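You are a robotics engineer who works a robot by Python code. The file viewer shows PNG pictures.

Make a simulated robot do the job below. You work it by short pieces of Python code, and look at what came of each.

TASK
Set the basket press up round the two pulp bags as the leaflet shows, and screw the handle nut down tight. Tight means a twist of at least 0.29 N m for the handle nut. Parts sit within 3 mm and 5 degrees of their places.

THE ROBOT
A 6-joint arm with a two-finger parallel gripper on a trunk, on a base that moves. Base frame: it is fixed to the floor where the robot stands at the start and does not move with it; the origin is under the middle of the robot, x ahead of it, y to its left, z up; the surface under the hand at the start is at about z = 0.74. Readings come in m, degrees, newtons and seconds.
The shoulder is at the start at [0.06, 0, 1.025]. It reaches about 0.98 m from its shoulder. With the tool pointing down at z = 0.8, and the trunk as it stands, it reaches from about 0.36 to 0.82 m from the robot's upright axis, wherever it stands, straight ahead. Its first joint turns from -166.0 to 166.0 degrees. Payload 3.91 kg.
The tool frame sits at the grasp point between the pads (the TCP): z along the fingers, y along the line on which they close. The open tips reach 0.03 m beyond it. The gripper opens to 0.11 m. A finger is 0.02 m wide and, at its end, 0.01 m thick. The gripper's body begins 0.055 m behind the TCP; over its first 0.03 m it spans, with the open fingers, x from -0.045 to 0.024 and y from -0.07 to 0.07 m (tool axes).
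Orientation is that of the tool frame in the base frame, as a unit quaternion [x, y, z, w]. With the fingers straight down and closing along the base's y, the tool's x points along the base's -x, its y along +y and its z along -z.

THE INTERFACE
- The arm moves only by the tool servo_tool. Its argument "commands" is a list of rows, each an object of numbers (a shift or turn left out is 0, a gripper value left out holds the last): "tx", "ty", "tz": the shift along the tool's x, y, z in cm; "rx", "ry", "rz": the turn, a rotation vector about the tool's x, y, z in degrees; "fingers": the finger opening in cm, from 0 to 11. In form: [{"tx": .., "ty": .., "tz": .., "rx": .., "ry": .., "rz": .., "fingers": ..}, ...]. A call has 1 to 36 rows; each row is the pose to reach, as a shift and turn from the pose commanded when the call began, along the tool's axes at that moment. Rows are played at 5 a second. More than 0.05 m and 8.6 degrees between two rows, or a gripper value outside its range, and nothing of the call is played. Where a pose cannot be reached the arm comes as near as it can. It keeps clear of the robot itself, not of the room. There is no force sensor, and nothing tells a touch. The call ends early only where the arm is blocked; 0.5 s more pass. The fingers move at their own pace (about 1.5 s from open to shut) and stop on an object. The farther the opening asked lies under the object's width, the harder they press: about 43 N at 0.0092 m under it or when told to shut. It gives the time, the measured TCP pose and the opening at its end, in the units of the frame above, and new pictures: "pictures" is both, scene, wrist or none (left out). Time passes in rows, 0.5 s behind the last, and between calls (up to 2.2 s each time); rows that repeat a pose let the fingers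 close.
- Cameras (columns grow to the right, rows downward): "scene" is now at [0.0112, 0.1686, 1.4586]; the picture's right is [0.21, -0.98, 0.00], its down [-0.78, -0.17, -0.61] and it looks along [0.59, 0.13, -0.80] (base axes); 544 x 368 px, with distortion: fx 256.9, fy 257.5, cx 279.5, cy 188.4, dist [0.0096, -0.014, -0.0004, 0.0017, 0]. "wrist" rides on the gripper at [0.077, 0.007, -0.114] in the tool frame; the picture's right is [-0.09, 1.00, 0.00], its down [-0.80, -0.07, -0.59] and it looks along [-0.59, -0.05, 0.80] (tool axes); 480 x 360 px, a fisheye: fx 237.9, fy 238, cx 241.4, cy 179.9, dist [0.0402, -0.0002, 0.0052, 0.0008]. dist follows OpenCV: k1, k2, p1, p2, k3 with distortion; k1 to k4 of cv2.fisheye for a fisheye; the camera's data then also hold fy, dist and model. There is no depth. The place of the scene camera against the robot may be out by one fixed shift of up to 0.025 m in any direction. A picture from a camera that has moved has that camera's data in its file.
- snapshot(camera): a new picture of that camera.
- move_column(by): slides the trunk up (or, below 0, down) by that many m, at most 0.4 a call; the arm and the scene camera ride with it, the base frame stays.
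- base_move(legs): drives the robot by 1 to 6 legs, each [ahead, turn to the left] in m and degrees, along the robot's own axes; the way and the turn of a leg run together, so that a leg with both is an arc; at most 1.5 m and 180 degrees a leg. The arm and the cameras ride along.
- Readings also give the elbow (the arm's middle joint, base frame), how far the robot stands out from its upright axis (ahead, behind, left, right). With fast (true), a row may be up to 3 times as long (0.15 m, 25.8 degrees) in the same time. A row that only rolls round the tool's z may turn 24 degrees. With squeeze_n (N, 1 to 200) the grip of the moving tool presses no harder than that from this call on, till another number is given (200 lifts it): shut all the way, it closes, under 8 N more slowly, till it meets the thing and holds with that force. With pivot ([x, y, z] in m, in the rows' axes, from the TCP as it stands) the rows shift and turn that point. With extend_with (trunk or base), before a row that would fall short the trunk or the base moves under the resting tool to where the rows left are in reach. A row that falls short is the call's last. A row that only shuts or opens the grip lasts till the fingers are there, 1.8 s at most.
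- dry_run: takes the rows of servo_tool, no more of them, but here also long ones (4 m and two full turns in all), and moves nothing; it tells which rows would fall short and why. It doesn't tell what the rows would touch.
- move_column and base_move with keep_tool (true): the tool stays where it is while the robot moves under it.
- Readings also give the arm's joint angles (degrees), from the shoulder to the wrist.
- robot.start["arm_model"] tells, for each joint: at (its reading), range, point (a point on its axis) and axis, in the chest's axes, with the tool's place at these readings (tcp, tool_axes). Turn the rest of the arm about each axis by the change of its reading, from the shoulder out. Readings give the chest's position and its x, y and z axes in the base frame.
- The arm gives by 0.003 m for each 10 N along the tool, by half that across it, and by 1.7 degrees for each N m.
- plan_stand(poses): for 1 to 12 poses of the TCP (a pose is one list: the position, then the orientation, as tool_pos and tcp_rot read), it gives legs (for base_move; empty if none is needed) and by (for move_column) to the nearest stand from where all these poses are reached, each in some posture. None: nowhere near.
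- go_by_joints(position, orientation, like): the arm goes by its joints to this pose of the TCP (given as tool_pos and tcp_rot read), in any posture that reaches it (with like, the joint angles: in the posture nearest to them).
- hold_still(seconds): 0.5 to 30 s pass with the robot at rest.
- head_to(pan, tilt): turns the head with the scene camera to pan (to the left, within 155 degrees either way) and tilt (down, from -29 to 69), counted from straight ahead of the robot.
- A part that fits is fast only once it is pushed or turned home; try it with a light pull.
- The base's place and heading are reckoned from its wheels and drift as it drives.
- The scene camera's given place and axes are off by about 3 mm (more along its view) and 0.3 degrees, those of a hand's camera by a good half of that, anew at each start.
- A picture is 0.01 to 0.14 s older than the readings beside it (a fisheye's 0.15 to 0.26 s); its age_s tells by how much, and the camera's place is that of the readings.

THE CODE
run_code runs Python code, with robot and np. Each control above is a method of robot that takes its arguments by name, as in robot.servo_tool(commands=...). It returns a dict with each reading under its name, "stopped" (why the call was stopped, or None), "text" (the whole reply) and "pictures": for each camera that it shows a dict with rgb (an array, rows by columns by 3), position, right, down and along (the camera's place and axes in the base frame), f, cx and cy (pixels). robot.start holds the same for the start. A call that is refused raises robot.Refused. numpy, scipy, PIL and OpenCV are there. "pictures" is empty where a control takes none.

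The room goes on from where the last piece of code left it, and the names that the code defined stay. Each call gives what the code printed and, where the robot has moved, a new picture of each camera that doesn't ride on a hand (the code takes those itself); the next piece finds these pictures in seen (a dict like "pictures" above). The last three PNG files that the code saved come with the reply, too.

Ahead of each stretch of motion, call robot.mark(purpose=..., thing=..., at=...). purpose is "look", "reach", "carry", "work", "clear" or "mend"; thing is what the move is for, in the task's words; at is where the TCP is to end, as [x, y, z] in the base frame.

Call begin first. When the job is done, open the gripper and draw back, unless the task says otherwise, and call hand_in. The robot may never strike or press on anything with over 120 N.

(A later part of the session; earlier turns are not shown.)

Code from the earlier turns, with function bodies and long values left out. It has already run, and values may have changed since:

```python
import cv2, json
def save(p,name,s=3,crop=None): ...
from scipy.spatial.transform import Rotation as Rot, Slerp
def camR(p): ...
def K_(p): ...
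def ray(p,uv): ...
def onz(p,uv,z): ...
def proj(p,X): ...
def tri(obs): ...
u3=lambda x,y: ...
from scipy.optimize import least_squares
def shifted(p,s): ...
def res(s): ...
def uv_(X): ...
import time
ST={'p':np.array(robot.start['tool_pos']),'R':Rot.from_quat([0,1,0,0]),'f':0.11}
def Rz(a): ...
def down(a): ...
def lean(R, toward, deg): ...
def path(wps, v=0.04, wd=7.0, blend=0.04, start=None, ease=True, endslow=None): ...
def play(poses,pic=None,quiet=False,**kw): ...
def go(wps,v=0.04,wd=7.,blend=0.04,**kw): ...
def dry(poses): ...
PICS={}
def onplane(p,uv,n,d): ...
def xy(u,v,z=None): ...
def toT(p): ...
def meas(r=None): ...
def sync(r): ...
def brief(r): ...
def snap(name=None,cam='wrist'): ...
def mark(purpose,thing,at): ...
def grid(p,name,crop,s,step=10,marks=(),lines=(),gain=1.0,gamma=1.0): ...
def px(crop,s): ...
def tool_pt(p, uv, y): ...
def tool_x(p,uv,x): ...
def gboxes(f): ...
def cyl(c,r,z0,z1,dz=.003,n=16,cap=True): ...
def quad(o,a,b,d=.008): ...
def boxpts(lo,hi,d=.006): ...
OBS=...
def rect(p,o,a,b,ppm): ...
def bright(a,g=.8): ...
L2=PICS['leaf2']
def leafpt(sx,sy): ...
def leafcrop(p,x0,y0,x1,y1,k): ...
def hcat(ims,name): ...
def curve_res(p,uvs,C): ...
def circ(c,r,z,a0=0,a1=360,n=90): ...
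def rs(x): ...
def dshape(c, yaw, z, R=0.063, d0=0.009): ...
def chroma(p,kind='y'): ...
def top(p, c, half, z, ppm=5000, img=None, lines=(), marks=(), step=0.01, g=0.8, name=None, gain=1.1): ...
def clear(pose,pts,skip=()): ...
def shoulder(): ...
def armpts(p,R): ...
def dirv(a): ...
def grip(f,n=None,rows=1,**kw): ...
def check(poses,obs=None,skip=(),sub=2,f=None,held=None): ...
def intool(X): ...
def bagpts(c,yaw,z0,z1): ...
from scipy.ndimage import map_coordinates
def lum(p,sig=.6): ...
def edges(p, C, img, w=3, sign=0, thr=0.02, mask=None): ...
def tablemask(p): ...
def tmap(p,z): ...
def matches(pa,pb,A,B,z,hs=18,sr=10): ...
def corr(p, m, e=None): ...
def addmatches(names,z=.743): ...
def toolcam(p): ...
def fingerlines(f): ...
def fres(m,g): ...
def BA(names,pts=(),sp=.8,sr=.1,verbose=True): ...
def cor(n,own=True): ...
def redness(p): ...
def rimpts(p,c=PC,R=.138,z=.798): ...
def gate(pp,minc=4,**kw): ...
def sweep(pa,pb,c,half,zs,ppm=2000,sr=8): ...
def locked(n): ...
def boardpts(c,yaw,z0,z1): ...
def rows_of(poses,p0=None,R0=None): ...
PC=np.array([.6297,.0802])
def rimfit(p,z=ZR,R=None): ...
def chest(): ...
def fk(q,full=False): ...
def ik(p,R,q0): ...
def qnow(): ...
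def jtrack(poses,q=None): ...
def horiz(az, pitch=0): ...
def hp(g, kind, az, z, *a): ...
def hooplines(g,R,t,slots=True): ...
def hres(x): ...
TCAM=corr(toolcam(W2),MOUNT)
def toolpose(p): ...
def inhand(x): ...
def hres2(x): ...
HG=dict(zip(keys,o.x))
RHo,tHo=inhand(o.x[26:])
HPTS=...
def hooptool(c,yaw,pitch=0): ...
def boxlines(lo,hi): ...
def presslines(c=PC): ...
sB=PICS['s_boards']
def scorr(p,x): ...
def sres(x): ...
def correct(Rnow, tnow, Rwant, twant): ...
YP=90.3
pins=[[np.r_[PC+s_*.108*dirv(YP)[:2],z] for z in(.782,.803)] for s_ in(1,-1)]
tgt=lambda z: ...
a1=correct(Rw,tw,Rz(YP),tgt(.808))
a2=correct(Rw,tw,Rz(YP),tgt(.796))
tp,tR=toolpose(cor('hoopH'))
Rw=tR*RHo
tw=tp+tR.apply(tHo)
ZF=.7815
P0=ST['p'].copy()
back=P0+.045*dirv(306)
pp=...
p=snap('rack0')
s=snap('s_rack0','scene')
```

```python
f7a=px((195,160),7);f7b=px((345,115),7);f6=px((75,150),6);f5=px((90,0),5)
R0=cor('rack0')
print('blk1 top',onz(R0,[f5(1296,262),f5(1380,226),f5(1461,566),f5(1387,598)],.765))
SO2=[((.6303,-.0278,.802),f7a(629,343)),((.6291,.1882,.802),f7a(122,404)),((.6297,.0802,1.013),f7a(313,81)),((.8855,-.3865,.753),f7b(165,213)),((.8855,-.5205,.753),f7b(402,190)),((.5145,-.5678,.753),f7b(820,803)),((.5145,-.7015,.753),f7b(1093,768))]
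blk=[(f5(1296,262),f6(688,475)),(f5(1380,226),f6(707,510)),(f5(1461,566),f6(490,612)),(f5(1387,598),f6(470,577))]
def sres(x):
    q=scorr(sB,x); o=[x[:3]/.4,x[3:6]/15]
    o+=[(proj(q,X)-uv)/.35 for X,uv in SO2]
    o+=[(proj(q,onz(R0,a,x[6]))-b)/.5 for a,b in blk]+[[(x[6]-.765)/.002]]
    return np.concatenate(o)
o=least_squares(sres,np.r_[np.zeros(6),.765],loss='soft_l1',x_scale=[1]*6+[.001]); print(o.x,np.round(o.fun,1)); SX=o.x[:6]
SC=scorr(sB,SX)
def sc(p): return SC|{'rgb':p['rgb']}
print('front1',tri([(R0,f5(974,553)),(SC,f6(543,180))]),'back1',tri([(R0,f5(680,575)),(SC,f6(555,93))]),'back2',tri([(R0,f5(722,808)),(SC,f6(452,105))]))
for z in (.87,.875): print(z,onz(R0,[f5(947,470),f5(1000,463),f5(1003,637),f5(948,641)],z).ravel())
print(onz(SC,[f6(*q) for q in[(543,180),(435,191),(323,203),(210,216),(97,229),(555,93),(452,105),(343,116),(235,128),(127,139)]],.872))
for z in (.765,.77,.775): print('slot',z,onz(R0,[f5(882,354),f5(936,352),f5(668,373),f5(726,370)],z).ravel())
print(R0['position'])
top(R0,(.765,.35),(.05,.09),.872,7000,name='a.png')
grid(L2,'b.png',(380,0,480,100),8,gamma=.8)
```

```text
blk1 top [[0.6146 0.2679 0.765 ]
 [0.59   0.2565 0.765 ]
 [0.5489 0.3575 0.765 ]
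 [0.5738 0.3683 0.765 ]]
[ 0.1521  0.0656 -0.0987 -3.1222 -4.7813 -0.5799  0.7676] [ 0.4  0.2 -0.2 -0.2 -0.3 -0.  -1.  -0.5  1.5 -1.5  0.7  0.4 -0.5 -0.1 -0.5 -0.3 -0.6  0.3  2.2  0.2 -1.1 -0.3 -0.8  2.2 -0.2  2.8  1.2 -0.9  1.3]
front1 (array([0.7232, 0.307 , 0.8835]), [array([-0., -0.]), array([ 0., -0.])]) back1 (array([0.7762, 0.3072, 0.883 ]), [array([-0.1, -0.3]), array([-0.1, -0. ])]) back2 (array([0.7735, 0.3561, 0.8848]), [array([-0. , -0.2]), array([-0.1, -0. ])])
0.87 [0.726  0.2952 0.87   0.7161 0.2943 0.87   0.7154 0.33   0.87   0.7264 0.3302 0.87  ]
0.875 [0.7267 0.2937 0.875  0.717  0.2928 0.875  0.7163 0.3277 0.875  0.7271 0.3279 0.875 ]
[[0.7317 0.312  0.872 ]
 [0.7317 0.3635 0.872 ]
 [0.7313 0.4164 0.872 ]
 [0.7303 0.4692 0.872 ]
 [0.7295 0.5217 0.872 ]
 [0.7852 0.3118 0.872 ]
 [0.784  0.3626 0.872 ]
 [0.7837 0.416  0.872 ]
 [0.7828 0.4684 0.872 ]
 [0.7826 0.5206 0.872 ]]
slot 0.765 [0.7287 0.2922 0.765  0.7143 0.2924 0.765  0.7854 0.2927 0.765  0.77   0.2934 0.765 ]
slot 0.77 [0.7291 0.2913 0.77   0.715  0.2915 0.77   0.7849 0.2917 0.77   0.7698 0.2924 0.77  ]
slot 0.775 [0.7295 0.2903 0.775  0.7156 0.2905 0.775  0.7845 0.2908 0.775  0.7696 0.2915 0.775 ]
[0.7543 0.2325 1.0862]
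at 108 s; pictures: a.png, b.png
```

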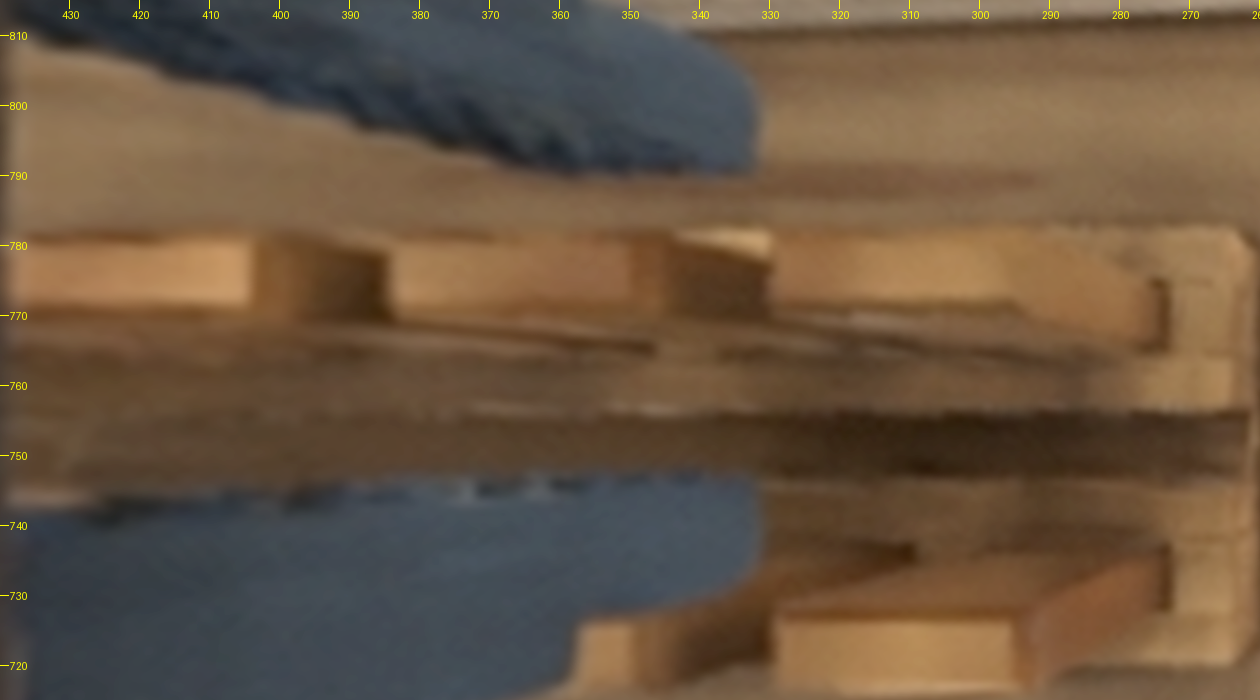

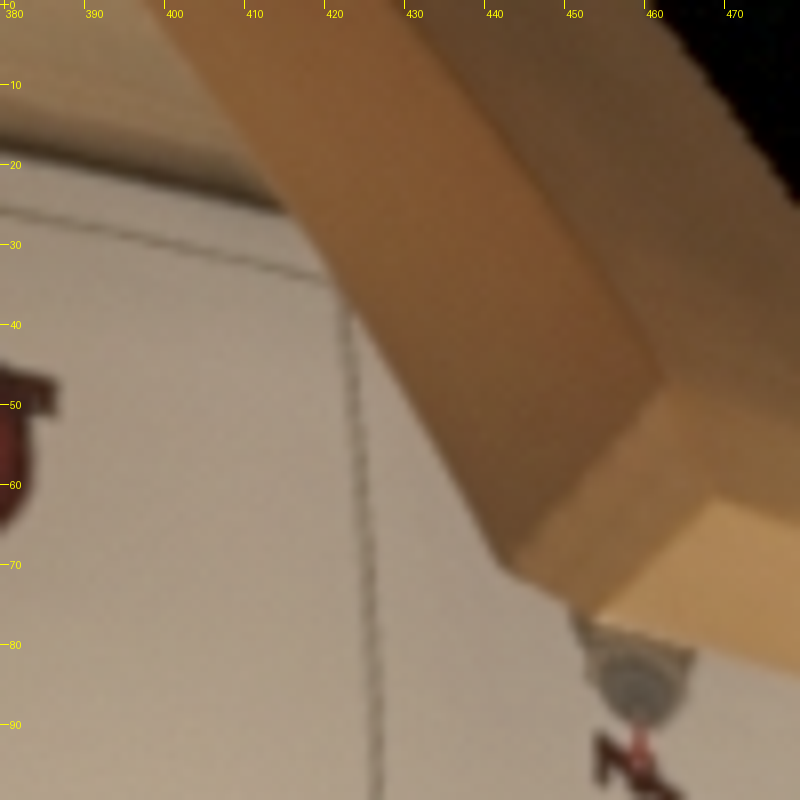

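```python
G=np.array([.7230,.307,.892])
mark('reach','stave',G)
go([(G+[0,0,.04],down(270),.026),(G,down(270),.024,.018)],v=.03,blend=.02)
snap('st0b')
grip(0.0,20)
snap('st0c')
hcat([grid(PICS[n],None,(190,70,300,215),7,gamma=.7) for n in('st0b','st0c')],'a.png')
print(cor('st0b')['position'],toolpose(cor('st0b'))[0])
hcat([top(cor('st0b'),(.745,.335),(.045,.055),.884,7000),top(R0,(.745,.335),(.045,.055),.884,7000)],'b.png')
```

```text
t 109.7 pos [0.7206 0.3081 0.8923] err mm [-2.4  1.1  0.3] deg [-0.  -0.2  0.1] open 0.0242 J [-45.7, 42.9, 0.0, 93.6, -0.2, 43.3, -43.6] chestz 1.0736  
t 110.8 pos [0.7207 0.3083 0.8927] err mm [-2.3  1.3  0.7] deg [-0.  -0.2  0.1] open 0.0111 J [-45.7, 43.0, 0.0, 93.4, -0.2, 43.5, -43.7] chestz 1.0737  
[0.7121 0.2345 1.0015] [0.7215 0.3086 0.8923]
at 111 s; pictures: scene, a.png, b.png
```

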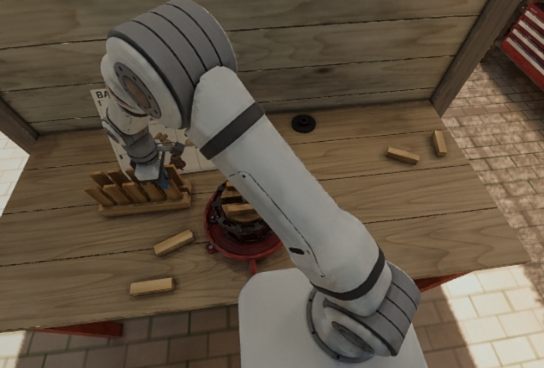

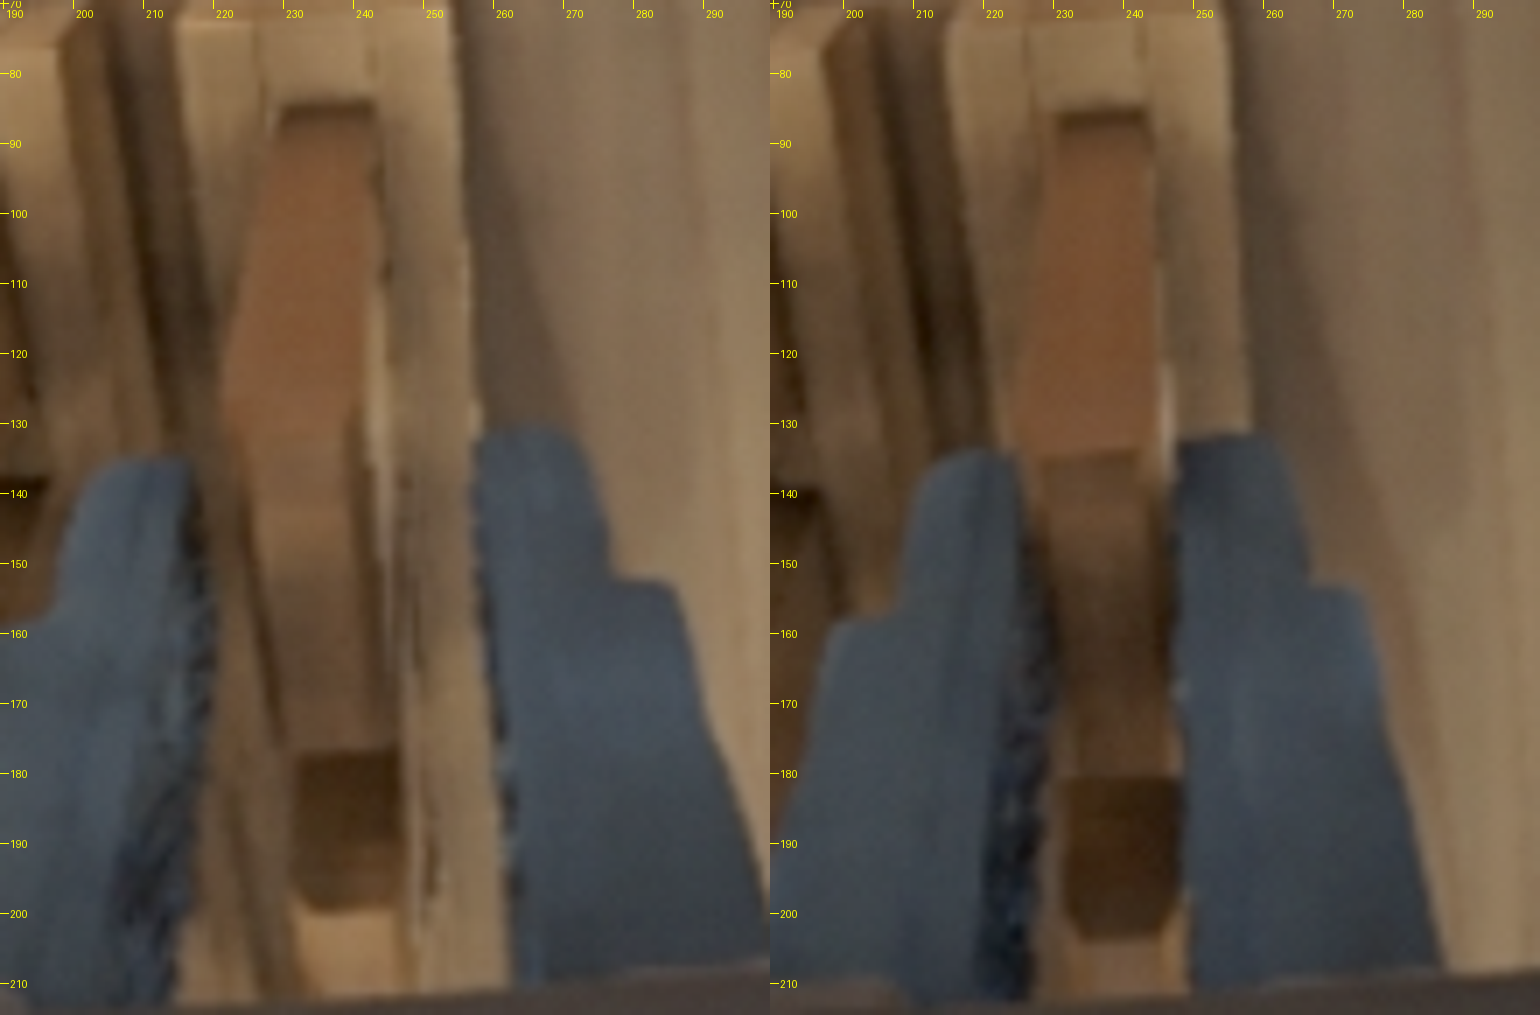

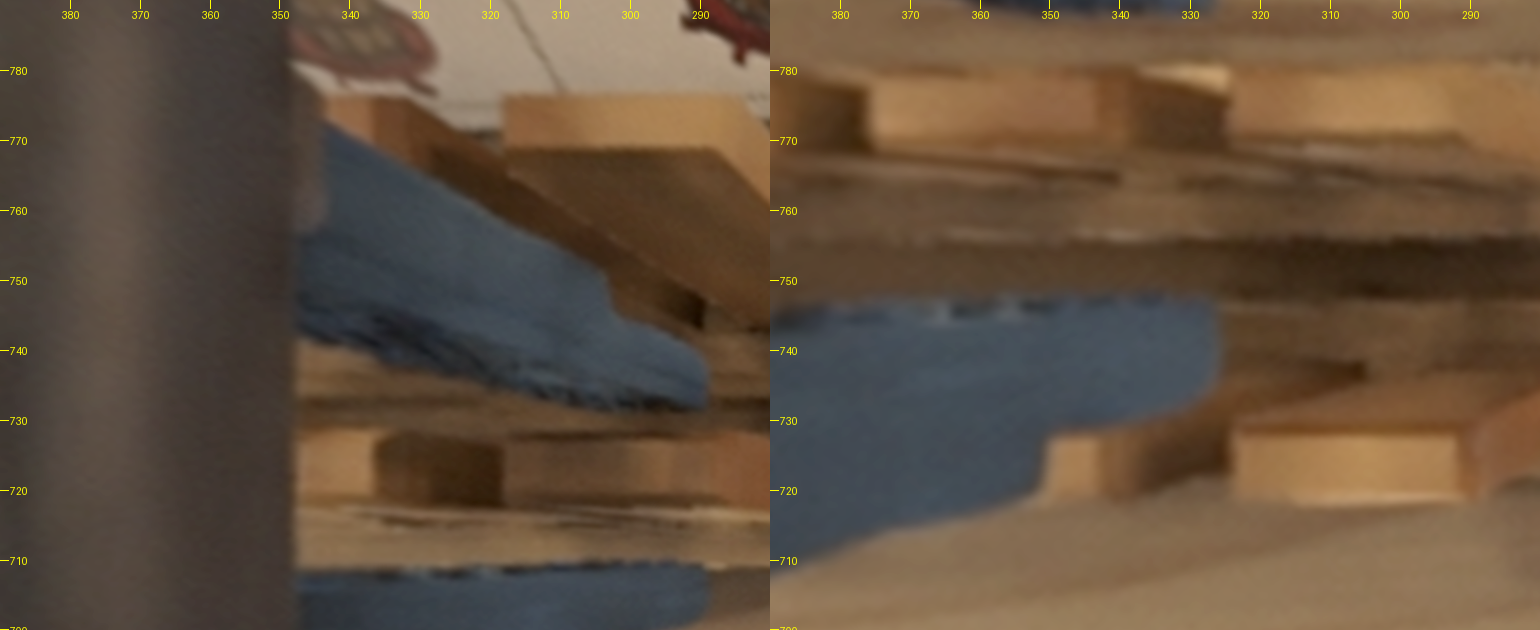

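```python
r=robot.snapshot(camera='wrist'); print({k:v for k,v in r.items() if k not in('pictures',)},r['pictures']['wrist']['age_s'])
snap('st0d')
for n in('st0b','st0c','st0d'): print(n,cor(n)['position'],PICS[n]['age_s'])
hcat([top(cor(n),(.745,.335),(.045,.055),.880,7000) for n in('st0c','st0d')],'b.png')
print(np.abs(PICS['st0c']['rgb'].astype(float)-PICS['st0d']['rgb']).mean())
```

```text
{'stopped': None, 'text': 'taken', 'taken': ''} 0.213
st0b [0.7121 0.2345 1.0015] 0.195
st0c [0.7124 0.2347 1.0019] 0.213
st0d [0.7124 0.2347 1.0019] 0.213
12.334070216049383
at 111 s; pictures: b.png
```

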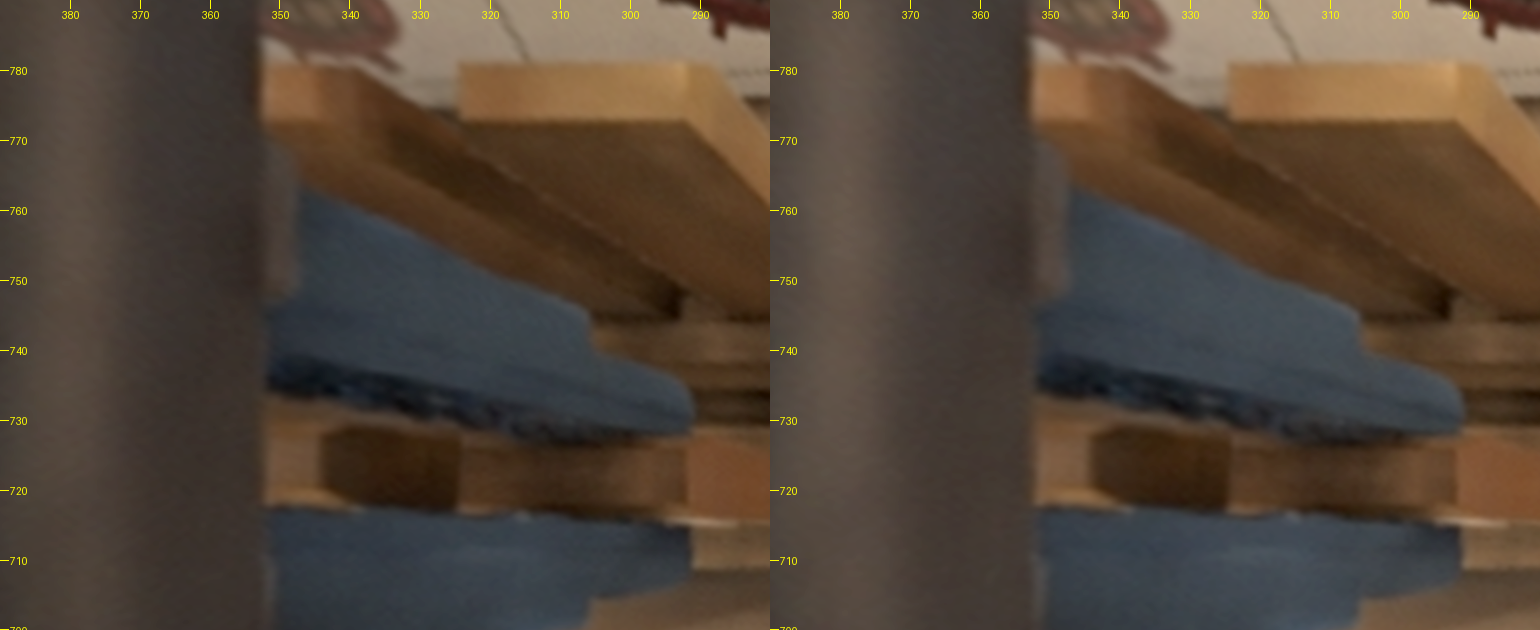

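```python
_snap=snap
def snap(name=None,cam='wrist',wait=.7):
    if cam=='wrist': time.sleep(wait)
    return _snap(name,cam)
RS=.0798; ZT=ZF+HG['zt1']; ZB=ZF+HG['zb1']
def slot(az,z): return np.r_[PC+RS*dirv(az+YP-90)[:2],z]
def stavepts(c,az,z0,z1): return Rz(az).apply(boxpts((-.006,-.0175,z0),(.006,.0175,z1),.005))+[c[0],c[1],0]
RACK={(r,k):np.array([(.7228,.7765)[r]-.0004*k,.3083+.0513*k]) for r in(0,1) for k in range(5)}
left=[(r,k) for k in range(5) for r in(0,1)]
def setrack():
    OBS['rack']=boxpts((.705,.278,.74),(.795,.545,.775),.008)
    if left: OBS['staves']=np.concatenate([stavepts(RACK[k],0,.775,.881) for k in left])
    else: OBS.pop('staves',None)
left.remove((0,0)); setrack()
HS=intool(stavepts(RACK[(0,0)],0,.741,.881))
az=72; RP=down(270+az+.3); H=slot(az,1.043)
pp=path([(G+[0,0,.06],None,None,.025),(G+[-.02,-.05,.16],down(290)),(H+[0,0,.03],RP),(H,RP,None,.015)],blend=[.02,.05,.015],v=.04,wd=8)
gate(pp,f=.012,held=HS,obs=['spindle','board1','hoop','leaflet','staves'])
mark('carry','stave',slot(az,.93))
play(pp)
p=snap('st0e'); s=snap('s_st0e','scene')
grid(p,'a.png',(110,0,370,215),6,gamma=.7)
grid(s,'b.png',(175,110,315,250),7,gamma=.7)
print(toolpose(cor('st0e'))[0]-ST['p'])
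```

```text
15 every row is in reach {'held/board1': (6.4, 14), 'held/hoop': (10.6, 14), 'staves': (25.1, 'tip+', 0), 'held/staves': (16.3, 1)}
t 114.3 pos [0.6509 0.1561 1.0443] err mm [-3.  -0.1  1.3] deg [-0.  -0.1  0.2] open 0.0111 J [-38.2, 12.1, 0.0, 117.6, -0.1, 50.2, -123.5] chestz 1.0736  
[-0.0015  0.0021  0.0011]
at 114 s; pictures: scene, a.png, b.png
```

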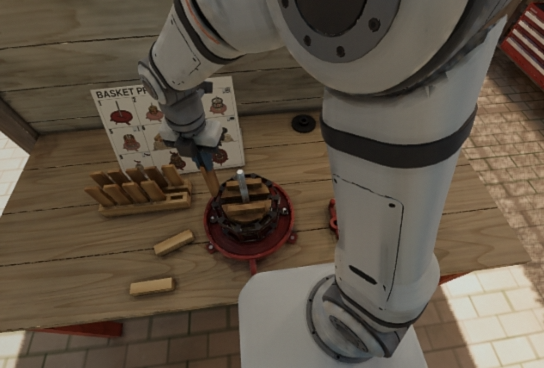

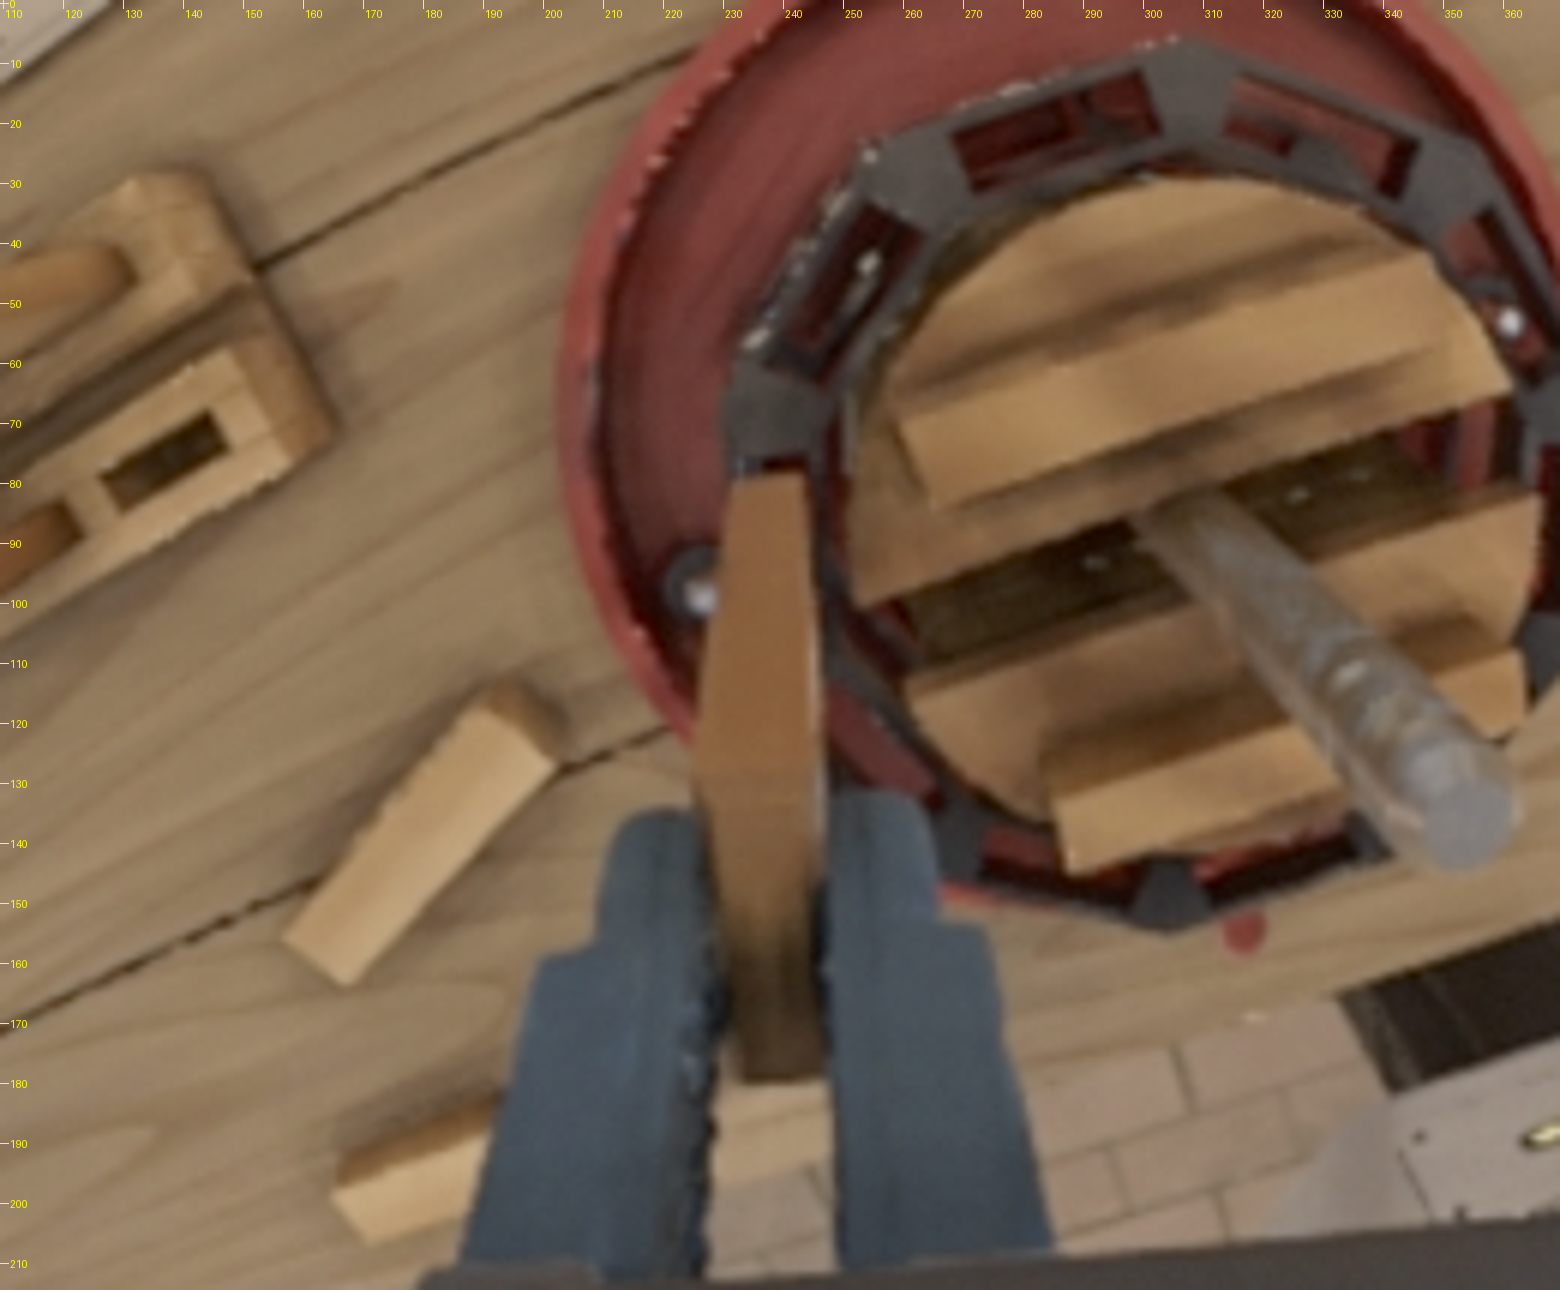

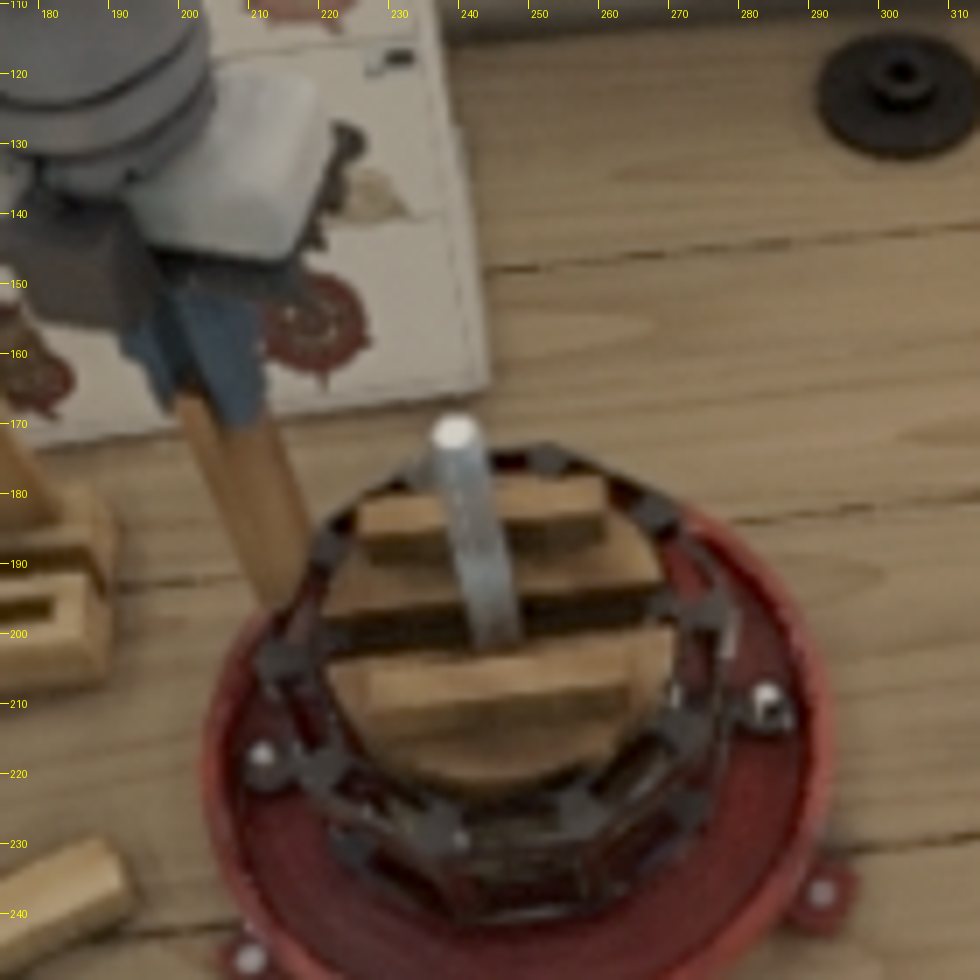

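```python
def grayness(p):
    a=cv2.GaussianBlur(p['rgb'].astype(np.float32),(0,0),.5)+2
    rb=np.log(a[...,0]/a[...,2]); L=a.mean(2)
    return np.clip(1-np.abs(rb-np.median(rb[np.abs(rb)<.2]) if 0 else rb-.08)/.35,0,1)*np.clip((L-10)/20,0,1)
def ringmask(X,g=HG):
    # X: points in the frame's own axes; 1 on the top face
    r=np.hypot(X[...,0],X[...,1]); th=np.degrees(np.arctan2(X[...,1],X[...,0])); k=np.round((th-18)/36); d=np.radians(th-18-36*k); a=r*np.cos(d); t=np.abs(r*np.sin(d))
    sm=lambda x:np.clip(x/.0008+.5,0,1)
    return sm(g['Ao']-a)*sm(a-g['Ai'])*(1-sm(g['So']-a)*sm(a-g['Si'])*sm(g['Sl']-t)),a
pE=cor('st0e')
hcat([top(pE,PC,.105,ZT,3800,g=.6,lines=[l for l in hooplines(HG,Rz(YP),np.r_[PC,ZF]) if abs(l[0][2]-ZT)<1e-4]),top(pE,PC,.105,ZT,3800,img=grayness(pE))],'a.png')
f6=px((110,0),6)
def toolz(uv,z): return onz(TCAM,uv,z)
print('top far',toolz([f6(742,1083),f6(815,1081)],.0115))
print('top near',toolz([px((190,70),7)(1040-770,460),px((190,70),7)(1140-770,450)],.0115))
for L in(.13,.135,.14): print('bottom',L,toolz([f6(732,478),f6(806,474)],.0115+L-.004))
print('sides',onplane(TCAM,[f6(732,478),f6(806,474),f6(712,630),f6(815,630),f6(694,770),f6(820,770)],[1,0,0],.018))
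tp,tR=toolpose(pE)
sl=[tR.apply(l)+tp for l in boxlines((-.017,-.006,.0115),(.018,.006,.1515))]
grid(sc(PICS['s_st0e']),'b.png',(190,150,240,215),14,gamma=.7,lines=sl)
```

```text
top far [[-0.0139 -0.0045  0.0115]
 [-0.0144  0.0032  0.0115]]
top near [[ 0.0172 -0.0039  0.0115]
 [ 0.0174  0.0041  0.0115]]
bottom 0.13 [[ 0.0216 -0.0064  0.1375]
 [ 0.0211  0.0062  0.1375]]
bottom 0.135 [[ 0.0206 -0.0067  0.1425]
 [ 0.0201  0.0062  0.1425]]
bottom 0.14 [[ 0.0195 -0.007   0.1475]
 [ 0.019   0.0061  0.1475]]
sides [[ 0.018  -0.0074  0.1545]
 [ 0.018   0.0061  0.1521]
 [ 0.018  -0.0065  0.0644]
 [ 0.018   0.0065  0.0608]
 [ 0.018  -0.006   0.0205]
 [ 0.018   0.0064  0.0179]]
at 114 s; pictures: a.png, b.png
```

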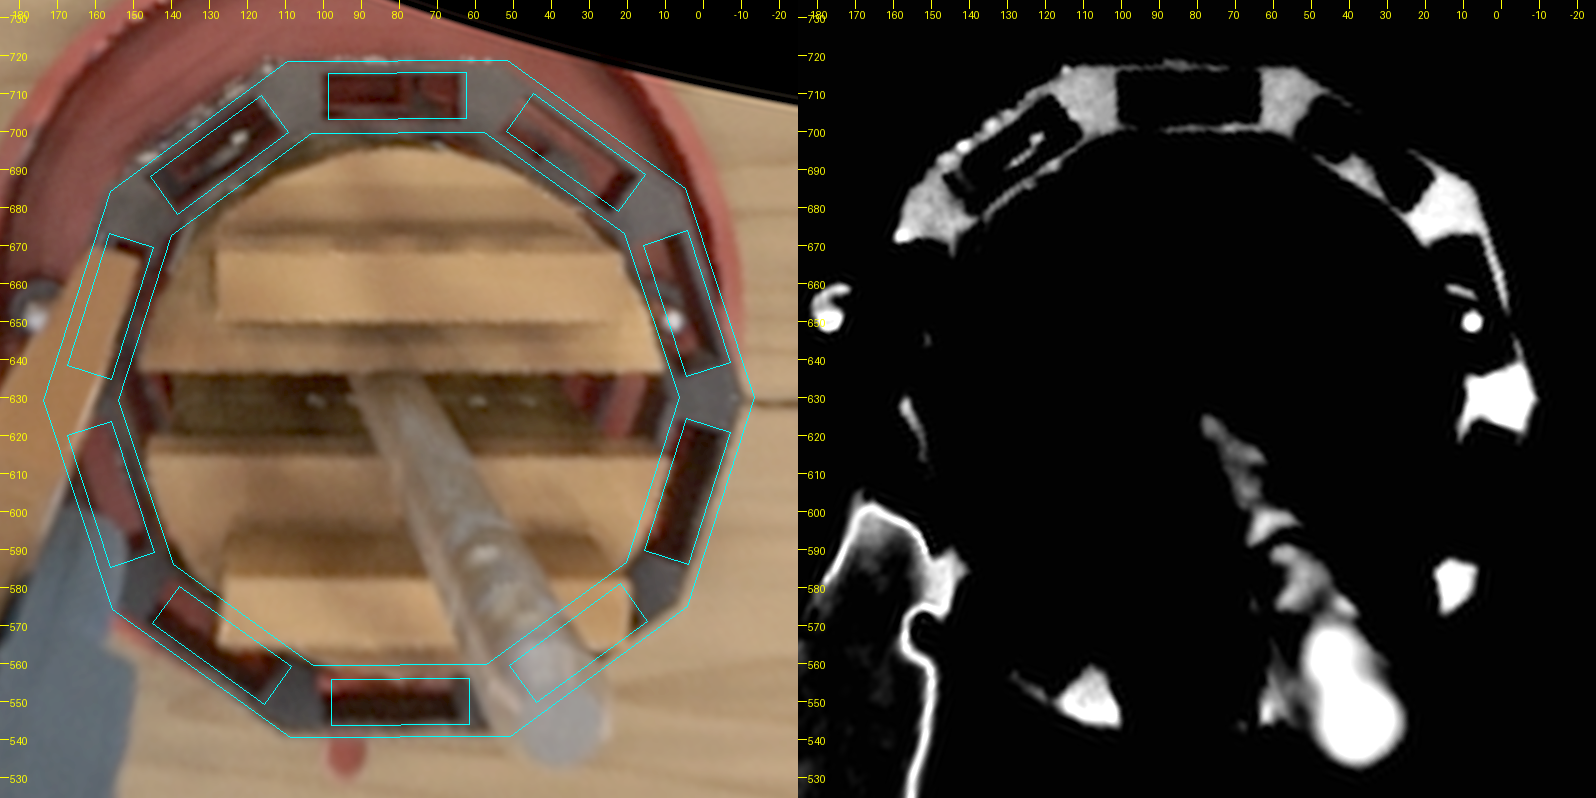

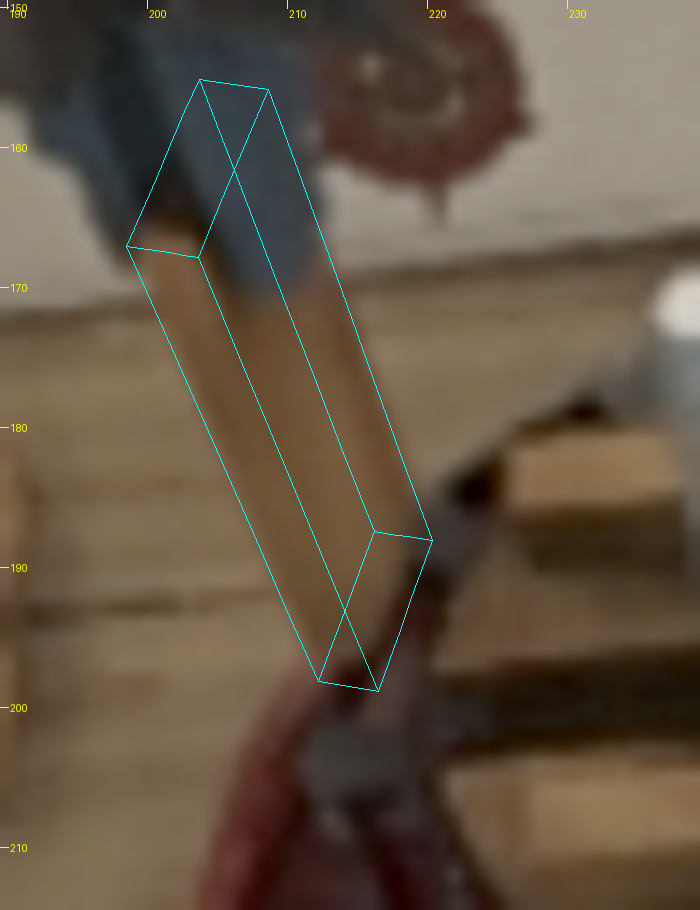

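```python
def blue(p): return np.log(cv2.GaussianBlur(p['rgb'][...,2].astype(np.float32),(0,0),.5)+12)
def hidden(o,X,boxes):
    H=np.zeros(len(X),bool)
    for R,t,lo,hi in boxes:
        a=R.inv().apply(o-t); d=R.inv().apply(X-o); d[np.abs(d)<1e-9]=1e-9
        t0=(np.array(lo)-a)/d;t1=(np.array(hi)-a)/d; n=np.minimum(t0,t1).max(1);f=np.maximum(t0,t1).min(1)
        H|=(n<f)&(n<.995)&(f>0)
    return H
placed=[]
def ringfit(p,Si=.0731,So=.0865,Sl=.019,holding=True,show=None):
    tp,tR=toolpose(p); I=Rot.identity(); c3=np.r_[PC,0]
    boxes=[(tR,tp,(-.012,-.024,-.06),(.012,.024,.032)),(tR,tp,(-.1,-.06,-.1),(.024,.06,-.055)),(I,c3,(-.01,-.01,.8),(.01,.01,1.015)),(I,c3,(-.048,-.05,.88),(.048,.05,.917)),(I,c3,(-.06,-.03,.87),(.06,.03,.892))]
    if holding: boxes.append((tR,tp,(-.02,-.008,0),(.022,.008,.152)))
    boxes+=[(Rz(a),slot(a,0),(-.0075,-.019,.8),(.0075,.019,.922)) for a in placed]
    P=[];N=[]
    for a in range(0,360,36):
        if a in [x%360 for x in placed]: continue
        e=dirv(a+YP-90);t=dirv(a+YP);c=np.r_[PC,ZT]
        for s in np.linspace(-.016,.016,9): P+=[c+So*e+s*t,c+Si*e+s*t];N+=[e,-e]
        for s in np.linspace(Si+.002,So-.002,6): P+=[c+s*e+Sl*t,c+s*e-Sl*t];N+=[t,-t]
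    P=np.array(P);N=np.array(N);q=proj(p,P); k=~hidden(p['position'],P,boxes)&(q[:,1]>4)&(q[:,0]>4)&(q[:,0]<475); P=P[k];N=N[k]
    B=blue(p); 
    def score(d):
        a=proj(p,P+d+N*.001);b=proj(p,P+d-N*.001)
        return np.clip(map_coordinates(B,[a[:,1],a[:,0]],order=1)-map_coordinates(B,[b[:,1],b[:,0]],order=1),-.5,.5).mean()
    g=np.arange(-.003,.00301,.00025); S=np.array([[score(np.array([x,y,0])) for y in g] for x in g]); i,j=np.unravel_index(S.argmax(),S.shape)
    W=np.maximum(S-.85*S.max(),0); return np.array([(W.sum(1)@g)/W.sum(),(W.sum(0)@g)/W.sum()]),float(S.max()),len(P)
for Si,So,Sl in[(.0737,.0859,.0182),(.0731,.0865,.019),(.0726,.0865,.0195),(.073,.087,.0195),(.0725,.086,.019)]: print(Si,So,Sl,ringfit(pE,Si,So,Sl))
print('rim',rimfit(pE),'spindle',onz(pE,f6(1461,822),1.013))
def staveedges(p):
    # bottom edge and far top edge of the held stave, rows in the wrist picture
    a=cv2.GaussianBlur(p['rgb'].astype(np.float32),(0,0),.5); out=[]
    for z,xs in((.1455,np.arange(.010,.029,.0002)),(.0115,np.arange(-.021,-.007,.0002))):
        V=0
        for y in np.linspace(-.003,.003,5):
            q=proj(TCAM,np.c_[xs,np.full(len(xs),y),np.full(len(xs),z)]); V=V+np.stack([map_coordinates(a[...,c],[q[:,1],q[:,0]],order=1) for c in range(3)],1)/5
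        g=np.linalg.norm(np.gradient(V,axis=0),axis=1); g=np.convolve(g,np.ones(5)/5,'same'); i=g.argmax(); w=np.maximum(g-.6*g[i],0)*(np.abs(np.arange(len(g))-i)<9)
        out+=[float(xs@w/w.sum()),round(float(g[i]),1)]
    return out
print(staveedges(pE),staveedges(PICS['st0d']))
```

```text
0.0737 0.0859 0.0182 (array([-0.0001,  0.0017]), 0.38776013255119324, 203)
0.0731 0.0865 0.019 (array([-0.0002,  0.0017]), 0.3203211724758148, 211)
0.0726 0.0865 0.0195 (array([-0.0001,  0.0019]), 0.27686843276023865, 210)
0.073 0.087 0.0195 (array([-0.0004,  0.002 ]), 0.26861780881881714, 212)
0.0725 0.086 0.019 (array([0.0001, 0.0017]), 0.3219151794910431, 210)
rim (array([0.6316, 0.0821, 0.1335]), 83, np.float64(1.6747028320611343)) spindle [0.63  0.082 1.013]
[0.0197189196766295, 7.9, -0.014564323330349028, 16.3] [0.013417636758236874, 5.8, -0.014749856430790622, 3.2]
at 114 s; pictures: none, as the robot has not moved
```

```python
LS=.138
def stavestate(name,az,ztop=.0115,quiet=False,Rl=None,xb=None,xt=None):
    p=cor(name); tp,tR=toolpose(p); off,sc_,n=ringfit(p,.0737,.0859,.0182)
    e=staveedges(p); xb=e[0]-.0178 if xb is None else xb; xt=e[2]+.0158 if xt is None else xt
    tilt=np.arctan2(xb-xt,.134); Rw=tR*Rot.from_euler('y',tilt); tw=tp+tR.apply([xb,-.0003,ztop+LS])-np.r_[off,0]
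    d=tw-slot(az,0); ax=Rw.apply([0,0,1]); er,et=dirv(az),dirv(az+90)
    if not quiet: print('  ring off',np.round(off*1000,1),round(sc_,2),n,'| in hand xb,xt',round(xb*1000,1),round(xt*1000,1),'g',e[1],e[3],'| end: radial %.1f tang %.1f z %.4f | lean rad %.2f tang %.2f yaw %.2f'%(d@er*1000,d@et*1000,tw[2],np.degrees(ax@er),np.degrees(ax@et),(np.degrees(np.arctan2(*Rw.apply([1,0,0])[[1,0]]))-az-YP+90+90+90)%180-90))
    return Rw,tw,(xb,xt)
def aof(az): return (270+az if np.cos(np.radians(az))>0 else 90+az)+YP-90
Rw,tw,xx=stavestate('st0e',72)
a1=correct(Rw,tw,down(aof(72)),slot(72,.886)); a2=correct(Rw,tw,down(aof(72)),slot(72,.866))
play(path([a1+(None,.005),a2+(None,.006)],blend=.001))
snap('st0f'); Rw,tw,_=stavestate('st0f',72)
grid(PICS['st0f'],'a.png',(190,50,290,190),5,gamma=.7)
```

```text
ring off [-0.1  1.7] 0.39 203 | in hand xb,xt 1.9 1.2 g 7.9 16.3 | end: radial 0.3 tang -0.6 z 0.8946 | lean rad 0.00 tang -0.35 yaw 0.20
t 116.0 pos [0.6533 0.1562 1.015 ] err mm [-0.9  0.3  0.6] deg [-0.   0.1 -0.2] open 0.0111 J [-38.0, 14.9, 0.0, 119.2, 0.4, 46.2, -123.5] chestz 1.0736  
  ring off [-0.   0.3] 0.39 188 | in hand xb,xt 0.2 1.2 g 4.3 15.2 | end: radial 0.6 tang 1.8 z 0.8664 | lean rad -0.08 tang 0.69 yaw -0.25
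at 116 s; pictures: scene, a.png
```

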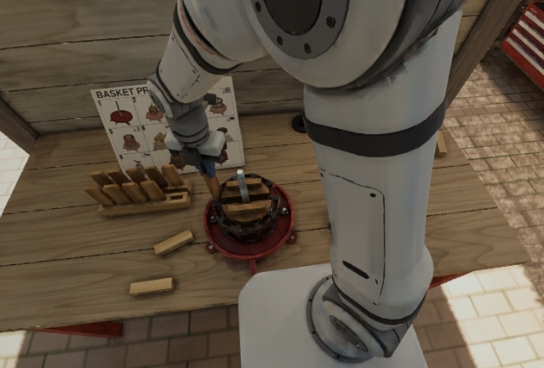

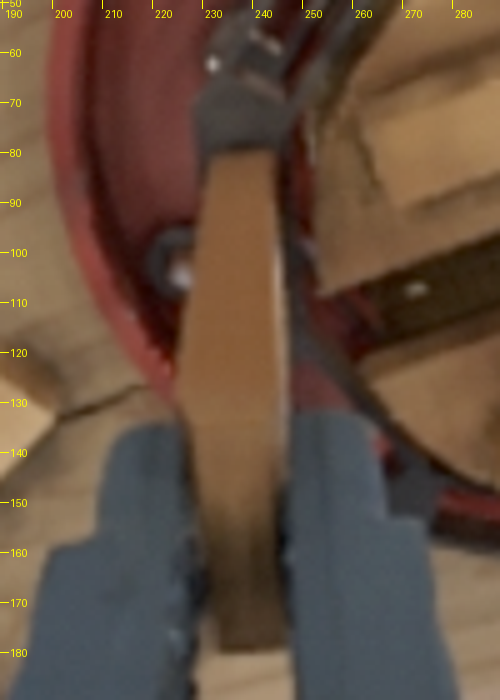

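```python
Rw,tw,_=stavestate('st0f',72,xb=xx[0],xt=xx[1])
a1=correct(Rw,tw,down(aof(72)),slot(72,.818)); a2=correct(Rw,tw,down(aof(72)),slot(72,.800)); a3=correct(Rw,tw,down(aof(72)),slot(72,.7815))
pp=path([a1+(None,.016),a2+(None,.006),a3+(None,.007)],blend=.002)
gate(pp,f=.012,obs=['spindle','board1','board2','hoop'])
play(pp)
snap('st0g'); Rw,tw,_=stavestate('st0g',72,xb=xx[0])
grid(PICS['st0g'],'a.png',(170,50,310,200),4,gamma=.7)
```

```text
ring off [-0.   0.3] 0.39 188 | in hand xb,xt 1.9 1.2 g 4.3 15.2 | end: radial 0.6 tang 0.1 z 0.8664 | lean rad -0.08 tang -0.03 yaw -0.25
11 every row is in reach {'spindle': (12.2, 'rail', 10), 'board1': (8.5, 'tip+', 10), 'board2': (21.2, 'tip+', 10), 'hoop': (17.4, 'tip+', 10)}
t 118.5 pos [0.6538 0.1552 0.9304] err mm [-0.4  0.1  0.9] deg [-0.2 -0.2  0.1] open 0.0111 J [-38.0, 23.7, 0.0, 123.0, 0.2, 33.4, -124.0] chestz 1.0736  
  ring off [-1.1 -0.6] 0.45 124 | in hand xb,xt 1.9 1.2 g 2.5 13.0 | end: radial 0.7 tang -0.2 z 0.7812 | lean rad 0.01 tang -0.16 yaw 0.29
at 119 s; pictures: scene, a.png
```

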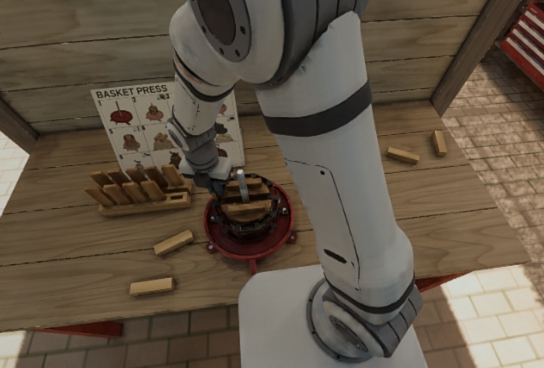

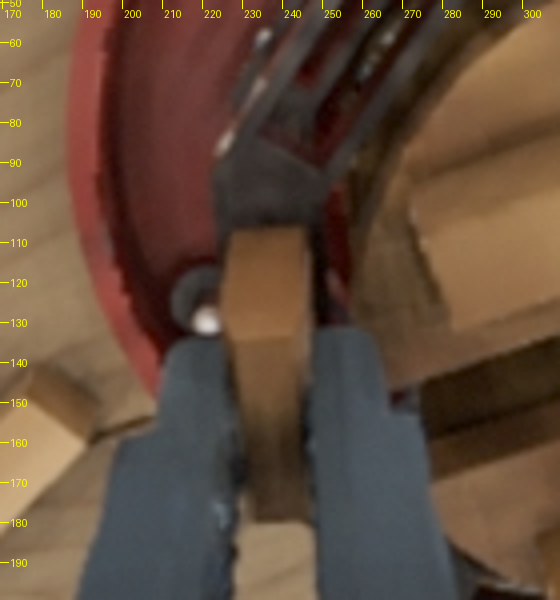

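```python
mark('work','stave',ST['p']-[0,0,.003])
play([(ST['p']-[0,0,.003],ST['R'],0)])
snap('st0h'); Rw,tw,_=stavestate('st0h',72,xb=xx[0])
mark('clear','stave',ST['p']+[0,0,.05])
grip(.019)
snap('st0i'); Rw,tw,_=stavestate('st0i',72,xb=xx[0])
hcat([grid(PICS[n],None,(190,90,290,200),5,gamma=.7) for n in('st0h','st0i')],'a.png')
```

```text
t 119.1 pos [0.6538 0.1555 0.9274] err mm [-0.3  0.5  0.9] deg [-0.2 -0.3  0.1] open 0.0111 J [-38.0, 24.0, 0.0, 123.1, 0.2, 33.0, -124.0] chestz 1.0736  
  ring off [-0.6  0. ] 0.46 125 | in hand xb,xt 1.9 1.1 g 1.0 11.7 | end: radial 0.2 tang -0.5 z 0.7797 | lean rad -0.02 tang -0.14 yaw 0.09
t 119.6 pos [0.654  0.1556 0.9271] err mm [-0.2  0.5  0.6] deg [-0.2 -0.3  0.1] open 0.0193 J [-38.0, 24.1, 0.0, 123.1, 0.2, 32.9, -123.9] chestz 1.0736  
  ring off [-1.  -0.4] 0.45 124 | in hand xb,xt 1.9 1.5 g 0.9 5.3 | end: radial 0.8 tang -0.8 z 0.7794 | lean rad -0.03 tang 0.03 yaw 0.09
at 120 s; pictures: scene, a.png
```

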